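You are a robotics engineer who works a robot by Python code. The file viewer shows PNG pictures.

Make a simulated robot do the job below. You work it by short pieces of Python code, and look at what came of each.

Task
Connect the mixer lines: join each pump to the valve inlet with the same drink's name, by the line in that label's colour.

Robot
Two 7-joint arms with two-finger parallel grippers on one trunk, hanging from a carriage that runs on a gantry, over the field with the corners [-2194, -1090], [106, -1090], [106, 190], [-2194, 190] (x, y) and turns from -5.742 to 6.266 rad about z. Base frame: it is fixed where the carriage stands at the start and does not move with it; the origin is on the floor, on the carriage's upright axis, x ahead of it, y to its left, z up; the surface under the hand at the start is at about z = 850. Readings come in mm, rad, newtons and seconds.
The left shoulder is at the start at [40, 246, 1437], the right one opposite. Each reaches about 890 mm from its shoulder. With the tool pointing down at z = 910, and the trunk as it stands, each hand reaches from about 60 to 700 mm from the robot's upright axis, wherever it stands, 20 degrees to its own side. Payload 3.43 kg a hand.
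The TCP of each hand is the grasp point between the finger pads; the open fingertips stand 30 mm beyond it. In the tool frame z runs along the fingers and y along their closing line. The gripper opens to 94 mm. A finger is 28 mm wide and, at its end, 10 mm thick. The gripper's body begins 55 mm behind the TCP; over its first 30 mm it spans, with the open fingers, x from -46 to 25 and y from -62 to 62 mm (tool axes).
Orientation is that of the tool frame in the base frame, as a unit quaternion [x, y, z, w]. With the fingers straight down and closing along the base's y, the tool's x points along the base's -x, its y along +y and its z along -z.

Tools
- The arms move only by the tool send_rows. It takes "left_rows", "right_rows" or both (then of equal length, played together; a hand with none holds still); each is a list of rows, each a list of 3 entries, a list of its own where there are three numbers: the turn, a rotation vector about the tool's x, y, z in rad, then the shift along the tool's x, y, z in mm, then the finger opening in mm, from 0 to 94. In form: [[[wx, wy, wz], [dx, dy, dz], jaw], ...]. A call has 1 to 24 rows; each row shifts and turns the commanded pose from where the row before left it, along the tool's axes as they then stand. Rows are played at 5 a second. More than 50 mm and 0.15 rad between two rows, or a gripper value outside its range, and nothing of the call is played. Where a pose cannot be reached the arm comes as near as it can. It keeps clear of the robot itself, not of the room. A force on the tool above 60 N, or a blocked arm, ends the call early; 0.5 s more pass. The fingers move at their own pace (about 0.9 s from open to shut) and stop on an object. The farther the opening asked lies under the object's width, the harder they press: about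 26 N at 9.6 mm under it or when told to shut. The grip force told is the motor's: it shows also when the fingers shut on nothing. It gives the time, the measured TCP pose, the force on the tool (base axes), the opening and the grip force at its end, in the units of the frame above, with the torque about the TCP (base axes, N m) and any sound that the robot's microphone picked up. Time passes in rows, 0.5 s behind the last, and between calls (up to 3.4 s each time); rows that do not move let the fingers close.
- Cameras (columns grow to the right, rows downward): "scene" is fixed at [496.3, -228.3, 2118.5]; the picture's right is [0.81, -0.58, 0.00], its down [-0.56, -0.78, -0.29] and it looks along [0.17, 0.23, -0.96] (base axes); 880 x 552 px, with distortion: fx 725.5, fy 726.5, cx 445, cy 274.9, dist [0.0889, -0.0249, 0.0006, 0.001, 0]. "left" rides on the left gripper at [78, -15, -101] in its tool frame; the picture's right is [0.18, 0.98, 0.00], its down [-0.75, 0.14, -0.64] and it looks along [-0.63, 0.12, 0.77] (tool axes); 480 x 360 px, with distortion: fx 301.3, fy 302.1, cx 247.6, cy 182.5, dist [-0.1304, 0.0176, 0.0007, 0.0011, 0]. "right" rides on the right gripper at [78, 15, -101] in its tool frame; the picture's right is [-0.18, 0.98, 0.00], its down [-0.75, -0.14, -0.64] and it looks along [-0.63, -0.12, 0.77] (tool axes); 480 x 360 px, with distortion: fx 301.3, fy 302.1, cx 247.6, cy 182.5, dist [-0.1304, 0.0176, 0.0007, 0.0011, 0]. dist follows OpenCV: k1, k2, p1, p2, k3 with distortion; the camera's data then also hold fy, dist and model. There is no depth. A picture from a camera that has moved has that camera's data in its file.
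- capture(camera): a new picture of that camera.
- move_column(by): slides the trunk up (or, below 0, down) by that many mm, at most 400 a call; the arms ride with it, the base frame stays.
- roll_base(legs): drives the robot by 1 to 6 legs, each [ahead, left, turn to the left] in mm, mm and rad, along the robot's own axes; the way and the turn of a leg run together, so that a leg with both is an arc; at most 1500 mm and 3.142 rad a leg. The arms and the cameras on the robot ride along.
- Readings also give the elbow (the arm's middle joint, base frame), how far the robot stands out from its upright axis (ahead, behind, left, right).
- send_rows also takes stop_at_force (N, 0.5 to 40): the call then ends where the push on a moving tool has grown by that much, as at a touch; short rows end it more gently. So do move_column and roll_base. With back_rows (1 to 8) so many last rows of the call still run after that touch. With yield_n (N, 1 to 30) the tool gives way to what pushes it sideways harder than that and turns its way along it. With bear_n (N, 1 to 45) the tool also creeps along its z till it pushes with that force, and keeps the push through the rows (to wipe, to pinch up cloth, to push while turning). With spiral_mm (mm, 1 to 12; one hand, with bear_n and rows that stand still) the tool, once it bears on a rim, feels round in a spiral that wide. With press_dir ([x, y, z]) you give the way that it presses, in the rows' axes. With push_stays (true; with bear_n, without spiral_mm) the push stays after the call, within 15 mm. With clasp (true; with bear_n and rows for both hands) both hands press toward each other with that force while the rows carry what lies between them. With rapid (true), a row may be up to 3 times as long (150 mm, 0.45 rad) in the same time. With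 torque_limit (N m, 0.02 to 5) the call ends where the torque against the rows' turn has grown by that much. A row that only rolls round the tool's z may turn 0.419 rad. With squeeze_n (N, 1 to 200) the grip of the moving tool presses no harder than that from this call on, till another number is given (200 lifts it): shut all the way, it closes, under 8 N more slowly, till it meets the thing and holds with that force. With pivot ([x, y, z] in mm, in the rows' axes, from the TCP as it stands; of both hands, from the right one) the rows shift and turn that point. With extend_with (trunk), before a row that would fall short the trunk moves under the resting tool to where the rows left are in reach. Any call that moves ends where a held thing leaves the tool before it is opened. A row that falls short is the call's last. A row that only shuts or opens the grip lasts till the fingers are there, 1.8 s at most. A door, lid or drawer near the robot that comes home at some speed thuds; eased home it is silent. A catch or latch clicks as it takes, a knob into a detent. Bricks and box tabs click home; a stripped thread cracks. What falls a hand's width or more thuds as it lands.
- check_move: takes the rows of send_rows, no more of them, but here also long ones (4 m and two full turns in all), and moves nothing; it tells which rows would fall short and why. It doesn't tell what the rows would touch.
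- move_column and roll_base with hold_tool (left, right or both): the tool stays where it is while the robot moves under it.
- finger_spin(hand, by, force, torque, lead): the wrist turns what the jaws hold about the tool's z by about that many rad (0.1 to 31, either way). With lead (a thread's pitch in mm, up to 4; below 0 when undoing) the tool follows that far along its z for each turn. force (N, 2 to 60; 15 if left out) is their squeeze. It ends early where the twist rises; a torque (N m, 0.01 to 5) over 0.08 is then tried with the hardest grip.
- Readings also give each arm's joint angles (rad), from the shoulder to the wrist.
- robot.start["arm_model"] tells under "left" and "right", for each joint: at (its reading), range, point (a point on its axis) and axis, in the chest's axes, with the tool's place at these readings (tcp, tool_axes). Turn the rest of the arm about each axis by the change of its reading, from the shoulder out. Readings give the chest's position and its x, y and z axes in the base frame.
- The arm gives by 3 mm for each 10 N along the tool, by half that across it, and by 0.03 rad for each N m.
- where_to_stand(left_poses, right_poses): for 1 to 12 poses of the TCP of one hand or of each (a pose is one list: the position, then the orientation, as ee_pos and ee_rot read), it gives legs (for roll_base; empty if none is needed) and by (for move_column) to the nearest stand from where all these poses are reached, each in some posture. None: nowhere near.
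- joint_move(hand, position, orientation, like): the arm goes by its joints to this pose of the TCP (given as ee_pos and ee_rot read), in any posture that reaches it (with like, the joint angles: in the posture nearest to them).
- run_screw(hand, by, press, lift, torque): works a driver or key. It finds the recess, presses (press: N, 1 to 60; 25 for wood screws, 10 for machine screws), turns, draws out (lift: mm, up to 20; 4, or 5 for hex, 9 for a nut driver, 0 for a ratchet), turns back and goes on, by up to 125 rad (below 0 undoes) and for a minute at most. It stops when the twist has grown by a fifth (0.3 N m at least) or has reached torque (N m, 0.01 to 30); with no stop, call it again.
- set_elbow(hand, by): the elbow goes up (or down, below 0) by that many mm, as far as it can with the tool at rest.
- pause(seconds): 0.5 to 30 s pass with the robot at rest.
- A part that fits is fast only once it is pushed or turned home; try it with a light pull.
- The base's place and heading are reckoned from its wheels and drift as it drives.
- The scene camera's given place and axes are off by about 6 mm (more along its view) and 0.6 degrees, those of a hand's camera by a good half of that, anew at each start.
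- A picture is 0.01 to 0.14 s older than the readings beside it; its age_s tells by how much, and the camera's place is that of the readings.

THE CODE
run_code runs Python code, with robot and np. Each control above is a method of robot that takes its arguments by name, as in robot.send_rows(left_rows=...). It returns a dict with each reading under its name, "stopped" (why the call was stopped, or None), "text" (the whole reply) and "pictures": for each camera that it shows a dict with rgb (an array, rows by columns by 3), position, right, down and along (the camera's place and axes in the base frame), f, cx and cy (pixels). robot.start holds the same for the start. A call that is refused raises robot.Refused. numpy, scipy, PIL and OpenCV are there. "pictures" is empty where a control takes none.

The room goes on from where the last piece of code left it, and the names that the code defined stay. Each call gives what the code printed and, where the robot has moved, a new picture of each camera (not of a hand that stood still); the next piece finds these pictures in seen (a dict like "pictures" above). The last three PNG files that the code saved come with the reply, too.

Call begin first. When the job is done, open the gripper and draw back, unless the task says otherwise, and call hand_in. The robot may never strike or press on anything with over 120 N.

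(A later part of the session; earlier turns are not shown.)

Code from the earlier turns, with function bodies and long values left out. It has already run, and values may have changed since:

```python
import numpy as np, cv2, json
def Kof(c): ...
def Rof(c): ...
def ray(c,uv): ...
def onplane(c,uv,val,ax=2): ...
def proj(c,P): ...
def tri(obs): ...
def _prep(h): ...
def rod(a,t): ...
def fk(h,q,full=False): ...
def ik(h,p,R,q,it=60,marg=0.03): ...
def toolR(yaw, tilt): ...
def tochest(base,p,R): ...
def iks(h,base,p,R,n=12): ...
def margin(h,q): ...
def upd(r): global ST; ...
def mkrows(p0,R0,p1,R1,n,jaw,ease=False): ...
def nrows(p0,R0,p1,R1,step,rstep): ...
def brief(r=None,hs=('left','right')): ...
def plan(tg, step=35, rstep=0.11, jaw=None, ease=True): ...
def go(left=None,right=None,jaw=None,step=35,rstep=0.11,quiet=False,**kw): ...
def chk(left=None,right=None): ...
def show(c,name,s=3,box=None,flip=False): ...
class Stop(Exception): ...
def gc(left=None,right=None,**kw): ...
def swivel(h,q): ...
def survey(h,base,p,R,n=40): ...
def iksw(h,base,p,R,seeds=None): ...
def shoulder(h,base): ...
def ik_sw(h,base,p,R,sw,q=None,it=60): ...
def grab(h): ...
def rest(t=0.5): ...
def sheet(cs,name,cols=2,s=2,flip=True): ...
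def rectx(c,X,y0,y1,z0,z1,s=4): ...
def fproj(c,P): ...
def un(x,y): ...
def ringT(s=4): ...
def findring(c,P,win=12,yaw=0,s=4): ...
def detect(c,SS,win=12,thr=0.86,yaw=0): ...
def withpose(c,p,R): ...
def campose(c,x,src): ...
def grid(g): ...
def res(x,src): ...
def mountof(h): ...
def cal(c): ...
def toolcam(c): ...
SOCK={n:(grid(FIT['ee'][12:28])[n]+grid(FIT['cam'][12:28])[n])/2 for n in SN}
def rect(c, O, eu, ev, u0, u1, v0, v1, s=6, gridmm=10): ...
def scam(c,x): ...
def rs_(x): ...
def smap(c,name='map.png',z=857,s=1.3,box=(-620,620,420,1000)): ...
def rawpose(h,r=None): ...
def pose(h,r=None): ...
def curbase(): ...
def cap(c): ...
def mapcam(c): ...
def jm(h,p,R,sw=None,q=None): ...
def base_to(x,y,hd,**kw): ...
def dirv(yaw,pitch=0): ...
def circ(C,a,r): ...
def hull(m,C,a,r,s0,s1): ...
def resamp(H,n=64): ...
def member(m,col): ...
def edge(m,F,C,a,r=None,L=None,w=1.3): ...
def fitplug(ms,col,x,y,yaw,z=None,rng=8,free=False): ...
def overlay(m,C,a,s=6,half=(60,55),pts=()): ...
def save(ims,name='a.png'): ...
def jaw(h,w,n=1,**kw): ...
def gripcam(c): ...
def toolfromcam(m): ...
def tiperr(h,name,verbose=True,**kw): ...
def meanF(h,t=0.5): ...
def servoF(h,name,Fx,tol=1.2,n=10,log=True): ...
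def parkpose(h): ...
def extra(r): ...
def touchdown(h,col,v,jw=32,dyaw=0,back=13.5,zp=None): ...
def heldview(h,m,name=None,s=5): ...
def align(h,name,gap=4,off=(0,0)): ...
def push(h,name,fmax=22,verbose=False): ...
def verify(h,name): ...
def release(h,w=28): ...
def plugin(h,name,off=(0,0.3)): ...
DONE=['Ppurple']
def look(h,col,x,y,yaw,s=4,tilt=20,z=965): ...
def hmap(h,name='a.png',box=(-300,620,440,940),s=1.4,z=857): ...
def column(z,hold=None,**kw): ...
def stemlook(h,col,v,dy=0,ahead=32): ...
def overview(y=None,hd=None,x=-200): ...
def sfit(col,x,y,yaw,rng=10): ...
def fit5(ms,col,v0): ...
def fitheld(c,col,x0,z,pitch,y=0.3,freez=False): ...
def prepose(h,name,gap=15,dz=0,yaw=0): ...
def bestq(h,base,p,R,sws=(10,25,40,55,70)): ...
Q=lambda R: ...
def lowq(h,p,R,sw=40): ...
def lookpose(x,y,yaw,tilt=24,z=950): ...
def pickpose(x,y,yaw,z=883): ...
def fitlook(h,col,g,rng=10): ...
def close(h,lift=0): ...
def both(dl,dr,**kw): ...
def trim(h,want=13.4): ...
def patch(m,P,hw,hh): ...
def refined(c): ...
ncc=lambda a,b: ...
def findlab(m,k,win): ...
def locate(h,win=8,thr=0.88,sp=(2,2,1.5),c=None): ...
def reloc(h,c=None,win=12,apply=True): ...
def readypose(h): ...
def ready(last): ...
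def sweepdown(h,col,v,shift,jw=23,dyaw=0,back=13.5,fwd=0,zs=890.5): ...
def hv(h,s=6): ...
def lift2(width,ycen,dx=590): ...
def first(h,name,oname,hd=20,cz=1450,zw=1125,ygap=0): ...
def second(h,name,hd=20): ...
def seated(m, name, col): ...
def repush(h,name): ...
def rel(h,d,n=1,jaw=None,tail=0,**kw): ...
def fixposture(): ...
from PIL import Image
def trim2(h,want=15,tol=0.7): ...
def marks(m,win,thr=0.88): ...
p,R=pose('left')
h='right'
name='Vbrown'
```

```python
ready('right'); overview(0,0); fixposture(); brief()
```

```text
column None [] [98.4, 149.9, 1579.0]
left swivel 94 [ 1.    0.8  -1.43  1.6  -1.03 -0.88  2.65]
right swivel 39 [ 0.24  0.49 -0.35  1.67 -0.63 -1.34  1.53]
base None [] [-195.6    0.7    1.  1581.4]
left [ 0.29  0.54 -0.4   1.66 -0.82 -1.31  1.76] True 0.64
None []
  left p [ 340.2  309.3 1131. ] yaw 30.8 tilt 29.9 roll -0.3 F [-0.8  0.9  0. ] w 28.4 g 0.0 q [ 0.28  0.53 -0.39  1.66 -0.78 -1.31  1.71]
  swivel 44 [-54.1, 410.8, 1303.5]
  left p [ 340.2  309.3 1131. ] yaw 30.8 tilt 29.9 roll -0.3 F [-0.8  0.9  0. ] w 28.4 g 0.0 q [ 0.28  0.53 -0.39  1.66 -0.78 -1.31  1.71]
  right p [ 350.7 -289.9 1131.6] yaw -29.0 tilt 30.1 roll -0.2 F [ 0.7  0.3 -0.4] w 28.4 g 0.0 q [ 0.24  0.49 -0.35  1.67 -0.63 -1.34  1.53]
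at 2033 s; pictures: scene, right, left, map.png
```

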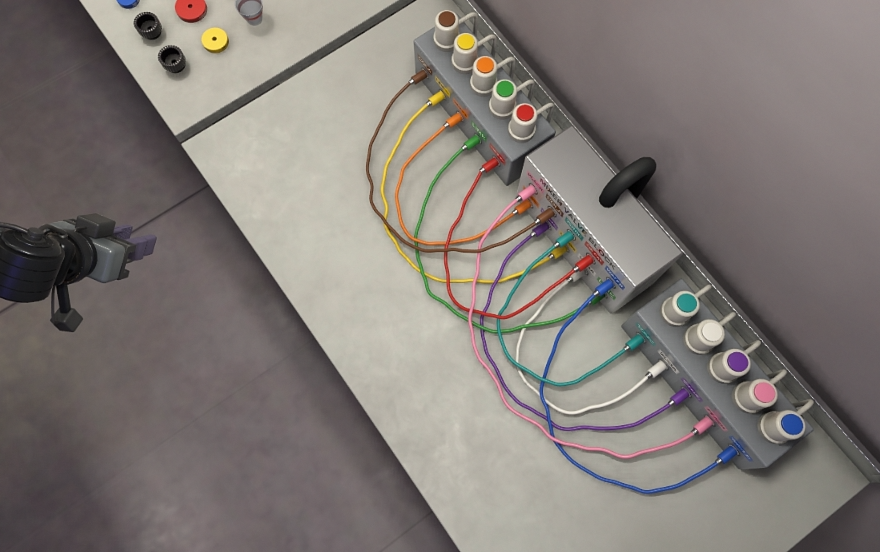

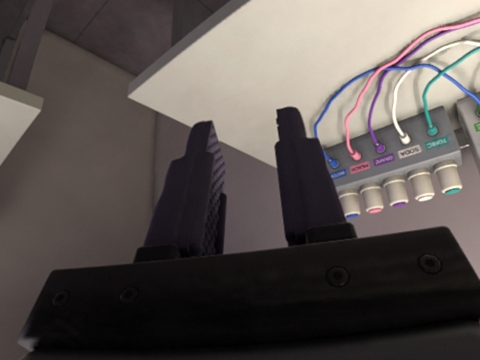

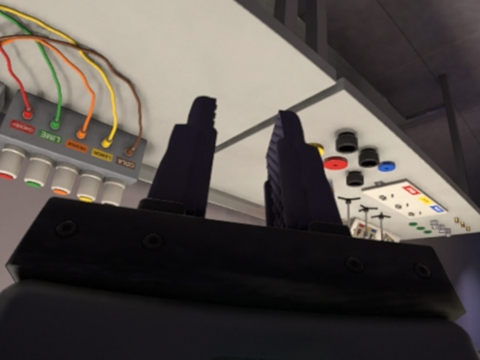

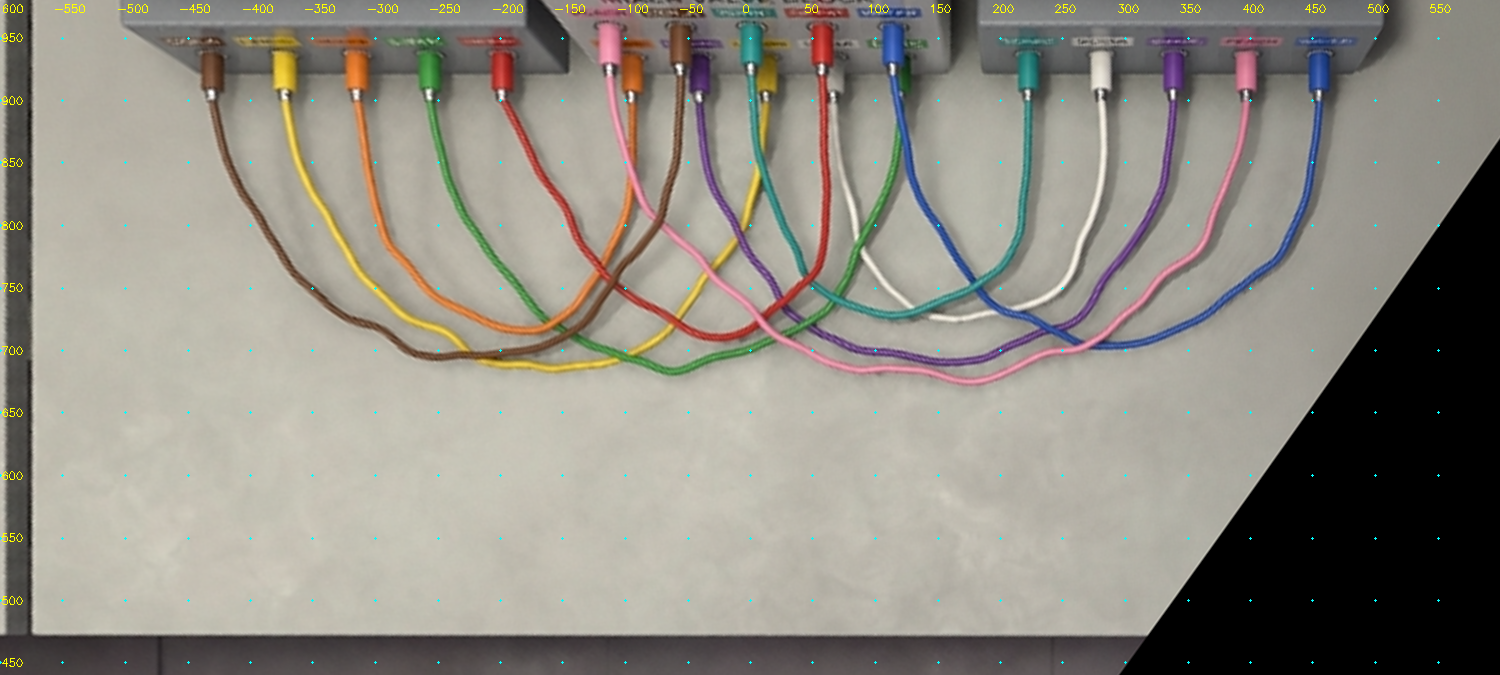

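```python
base_to(95,135,0)
gc(left=(np.array([720,290,1130]),toolR(0,25)),right=(np.array([720,-25,1130]),toolR(0,25)),jaw=90,step=22,quiet=True)
column(1470,'both')
gc(left=(np.array([775,290,1010]),toolR(0,25)),right=(np.array([775,-25,1035]),toolR(0,25)),jaw=90,step=15,quiet=True,stop_at_force=6);rest()
A=cap('left');B=cap('right')
gc(left=(np.array([720,290,1130]),toolR(0,25)),right=(np.array([720,-25,1130]),toolR(0,25)),jaw=90,step=22,quiet=True)
base_to(95,-175,0)
gc(right=(np.array([775,-335,1010]),toolR(0,25)),jaw=90,step=15,quiet=True,stop_at_force=6);rest()
C=cap('right')
gc(right=(np.array([720,-335,1130]),toolR(0,25)),jaw=90,step=22,quiet=True)
for n,c in(('A',A),('B',B),('C',C)):
    Image.fromarray(cv2.resize(np.ascontiguousarray(c['rgb'][:250][::-1,::-1]),None,fx=3,fy=3,interpolation=cv2.INTER_CUBIC)).save(n+'.png')
brief()
```

```text
base None [] [  90.3  135.4    0.9 1582.3]
column None [] [90.6, 133.9, 1471.7]
base None [] [  94.7 -185.6    0.8 1471.1]
  left p [ 724.1  -33.1 1130.6] yaw -0.3 tilt 25.4 roll 0.2 F [-0.9  0.2 -0.2] w 89.7 g 0.1 q [ 0.63  0.05 -0.15  1.37 -1.26 -1.48  1.38]
  right p [ 719.6 -336.1 1128.1] yaw -0.2 tilt 24.8 roll 0.3 F [-0.3 -0.2  0.2] w 89.4 g 0.1 q [ 0.57  0.01 -0.06  1.43 -1.19 -1.55  1.26]
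at 2058 s; pictures: scene, right, left, A.png, B.png, C.png
```

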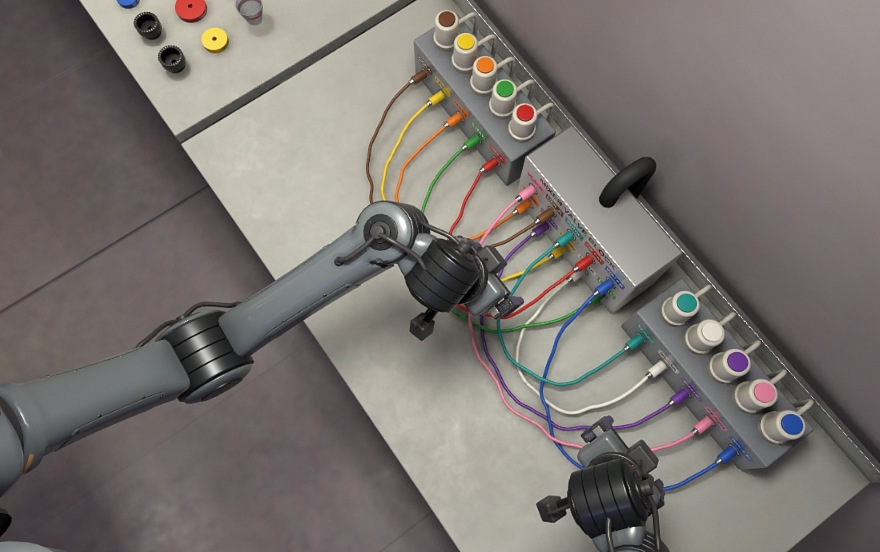

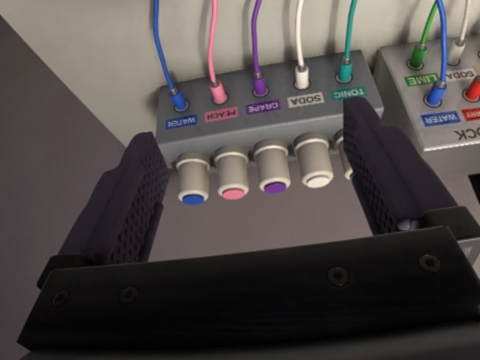

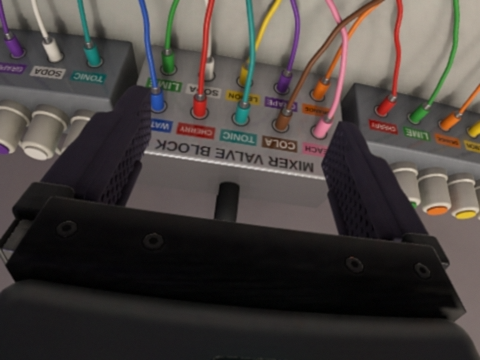

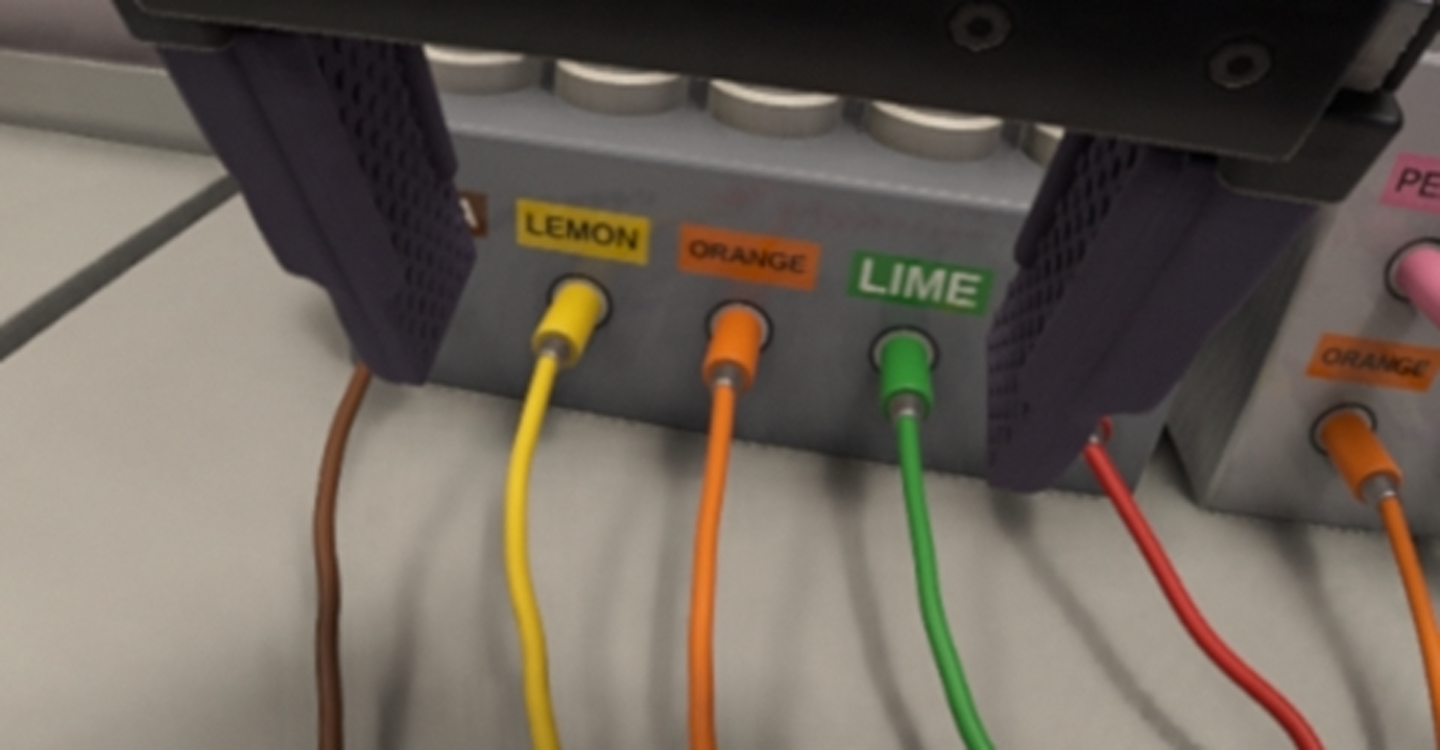

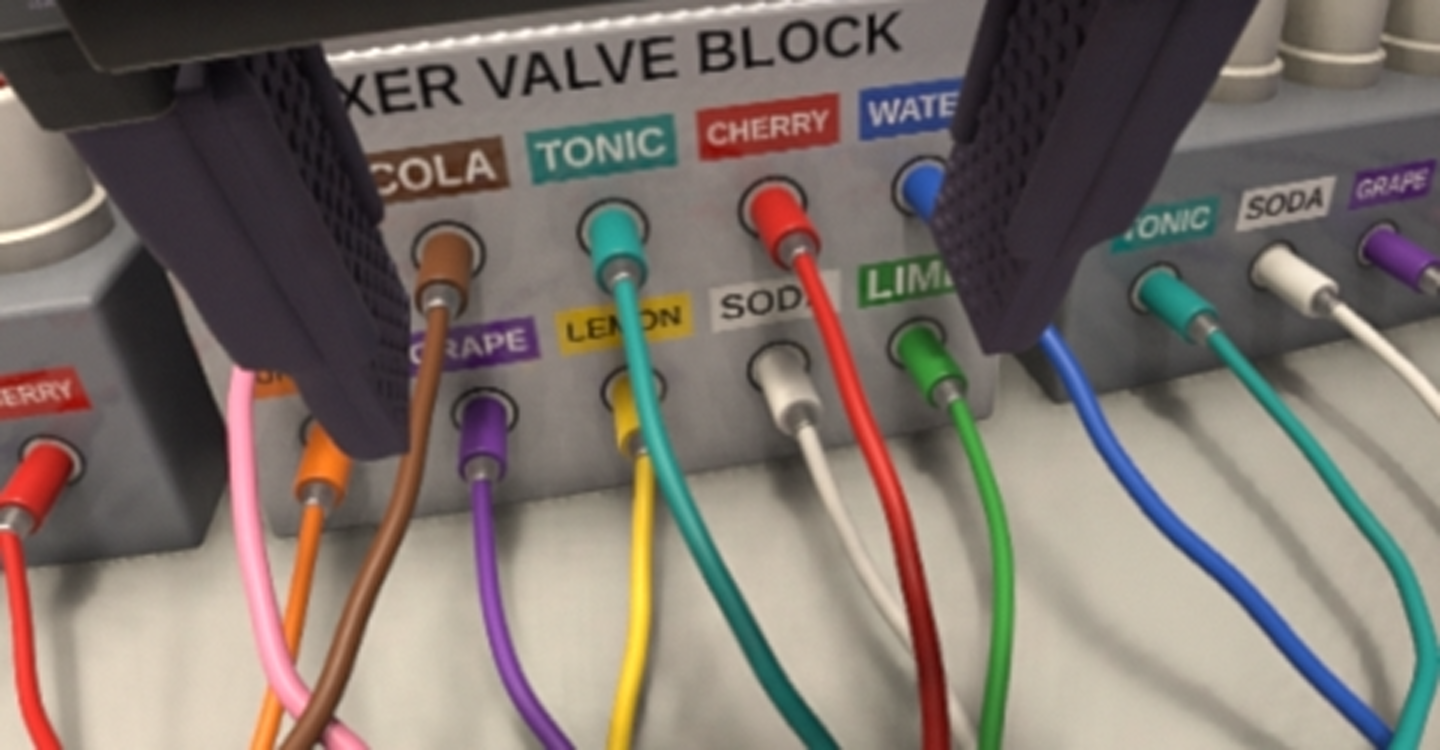

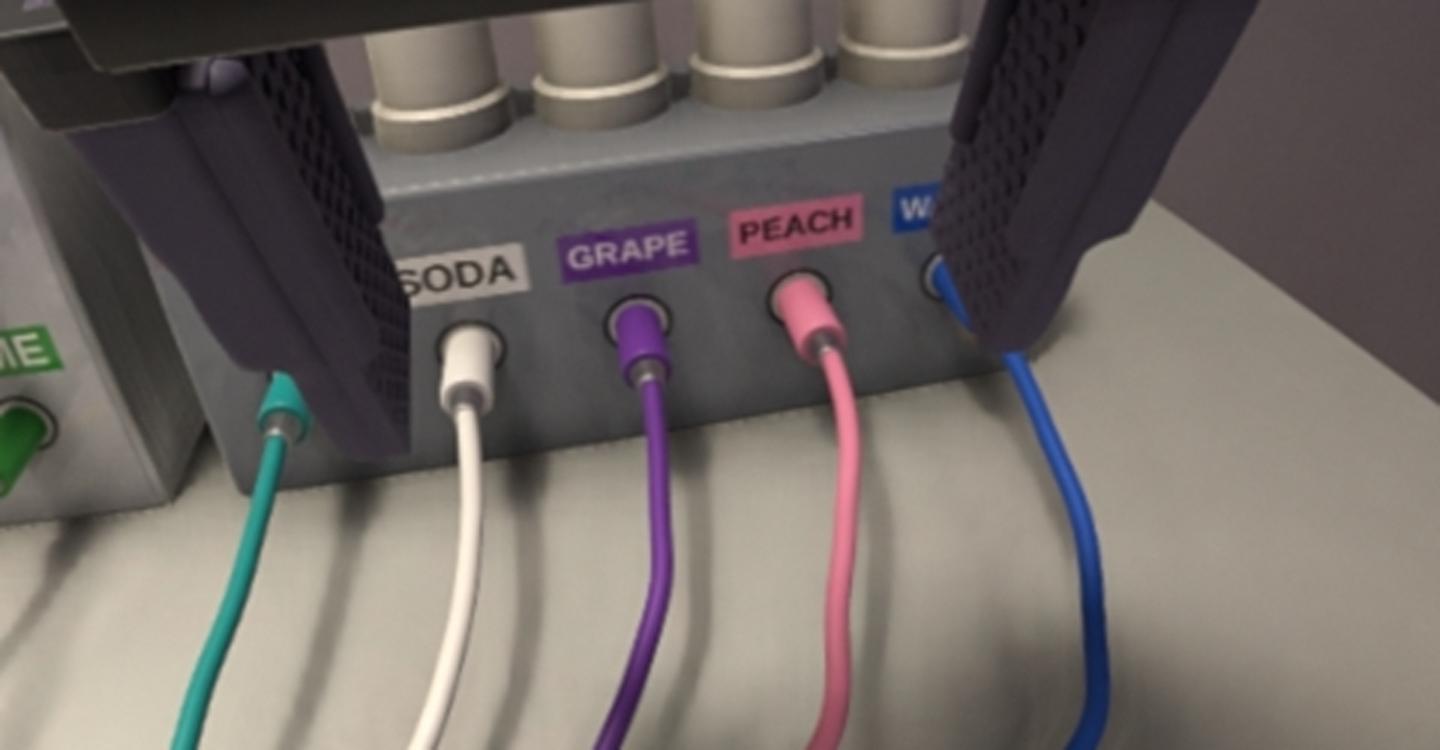

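```python
column(1580); overview(0,0); robot.pause(seconds=5)
sc=cap('scene');brief()
print(len(DONE),sorted(DONE))
```

```text
column None [] [95.7, -186.2, 1579.9]
base None [] [-209.4    0.4    0.7 1580.6]
  left p [ 419.8  151.3 1239.5] yaw -0.4 tilt 25.5 roll 0.2 F [ 0.1 -0.1 -0.4] w 89.7 g 0.2 q [ 0.63  0.05 -0.15  1.37 -1.26 -1.49  1.38]
  right p [ 414.6 -149.9 1238. ] yaw -0.3 tilt 24.7 roll 0.2 F [-0.4  0.2  0.2] w 89.4 g 0.0 q [ 0.58  0.01 -0.06  1.42 -1.23 -1.56  1.3 ]
20 ['Pblue', 'Pbrown', 'Pgreen', 'Porange', 'Ppink', 'Ppurple', 'Pred', 'Pteal', 'Pwhite', 'Pyellow', 'Vblue', 'Vbrown', 'Vgreen', 'Vorange', 'Vpink', 'Vpurple', 'Vred', 'Vteal', 'Vwhite', 'Vyellow']
at 2068 s; pictures: scene, right, left, map.png
```

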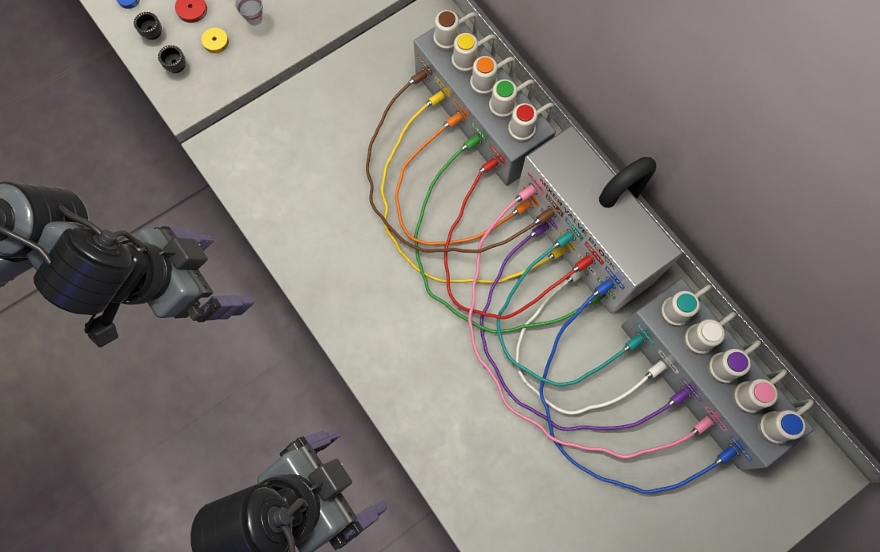

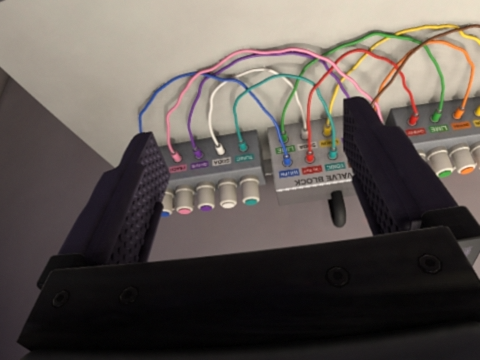

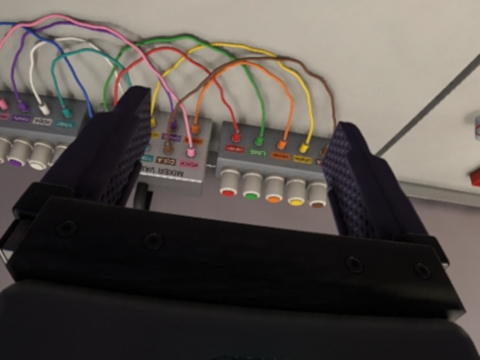

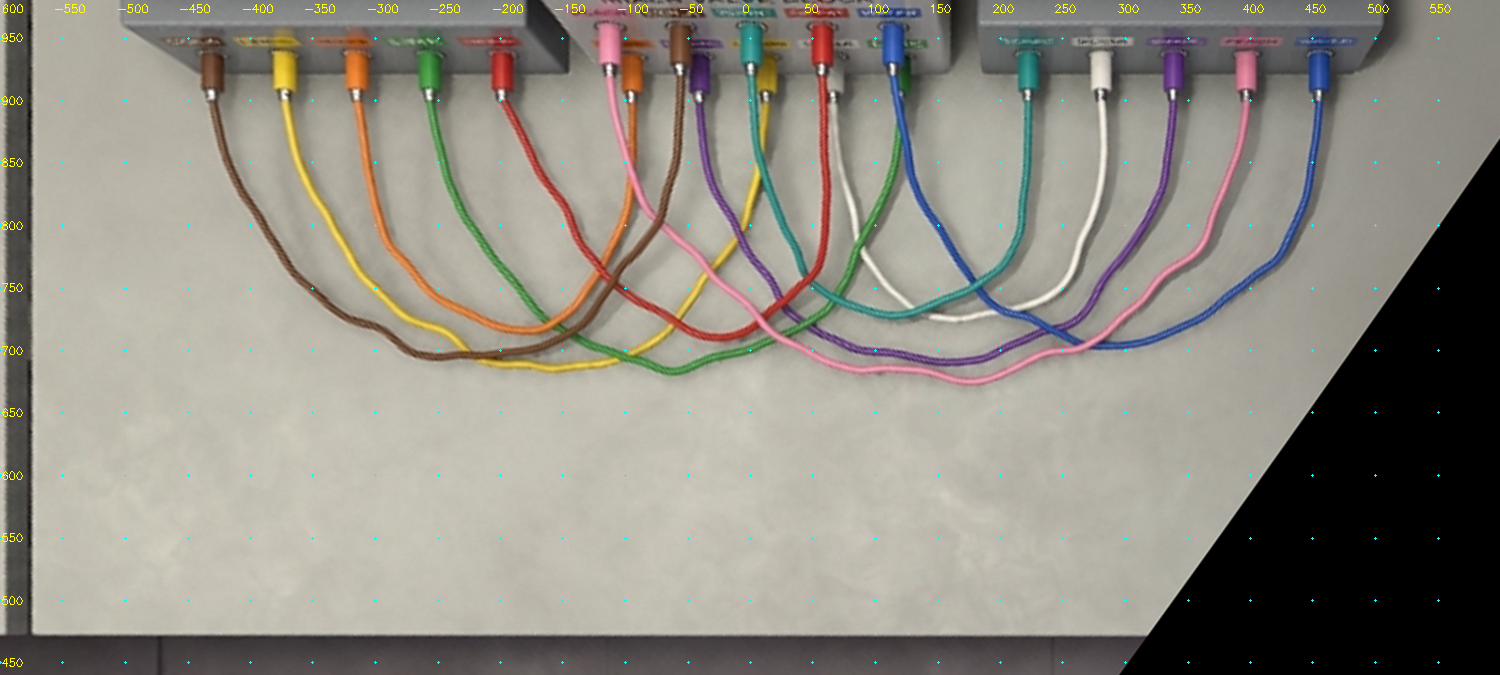

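Request:
hand_in()

```text
Handed in.
```

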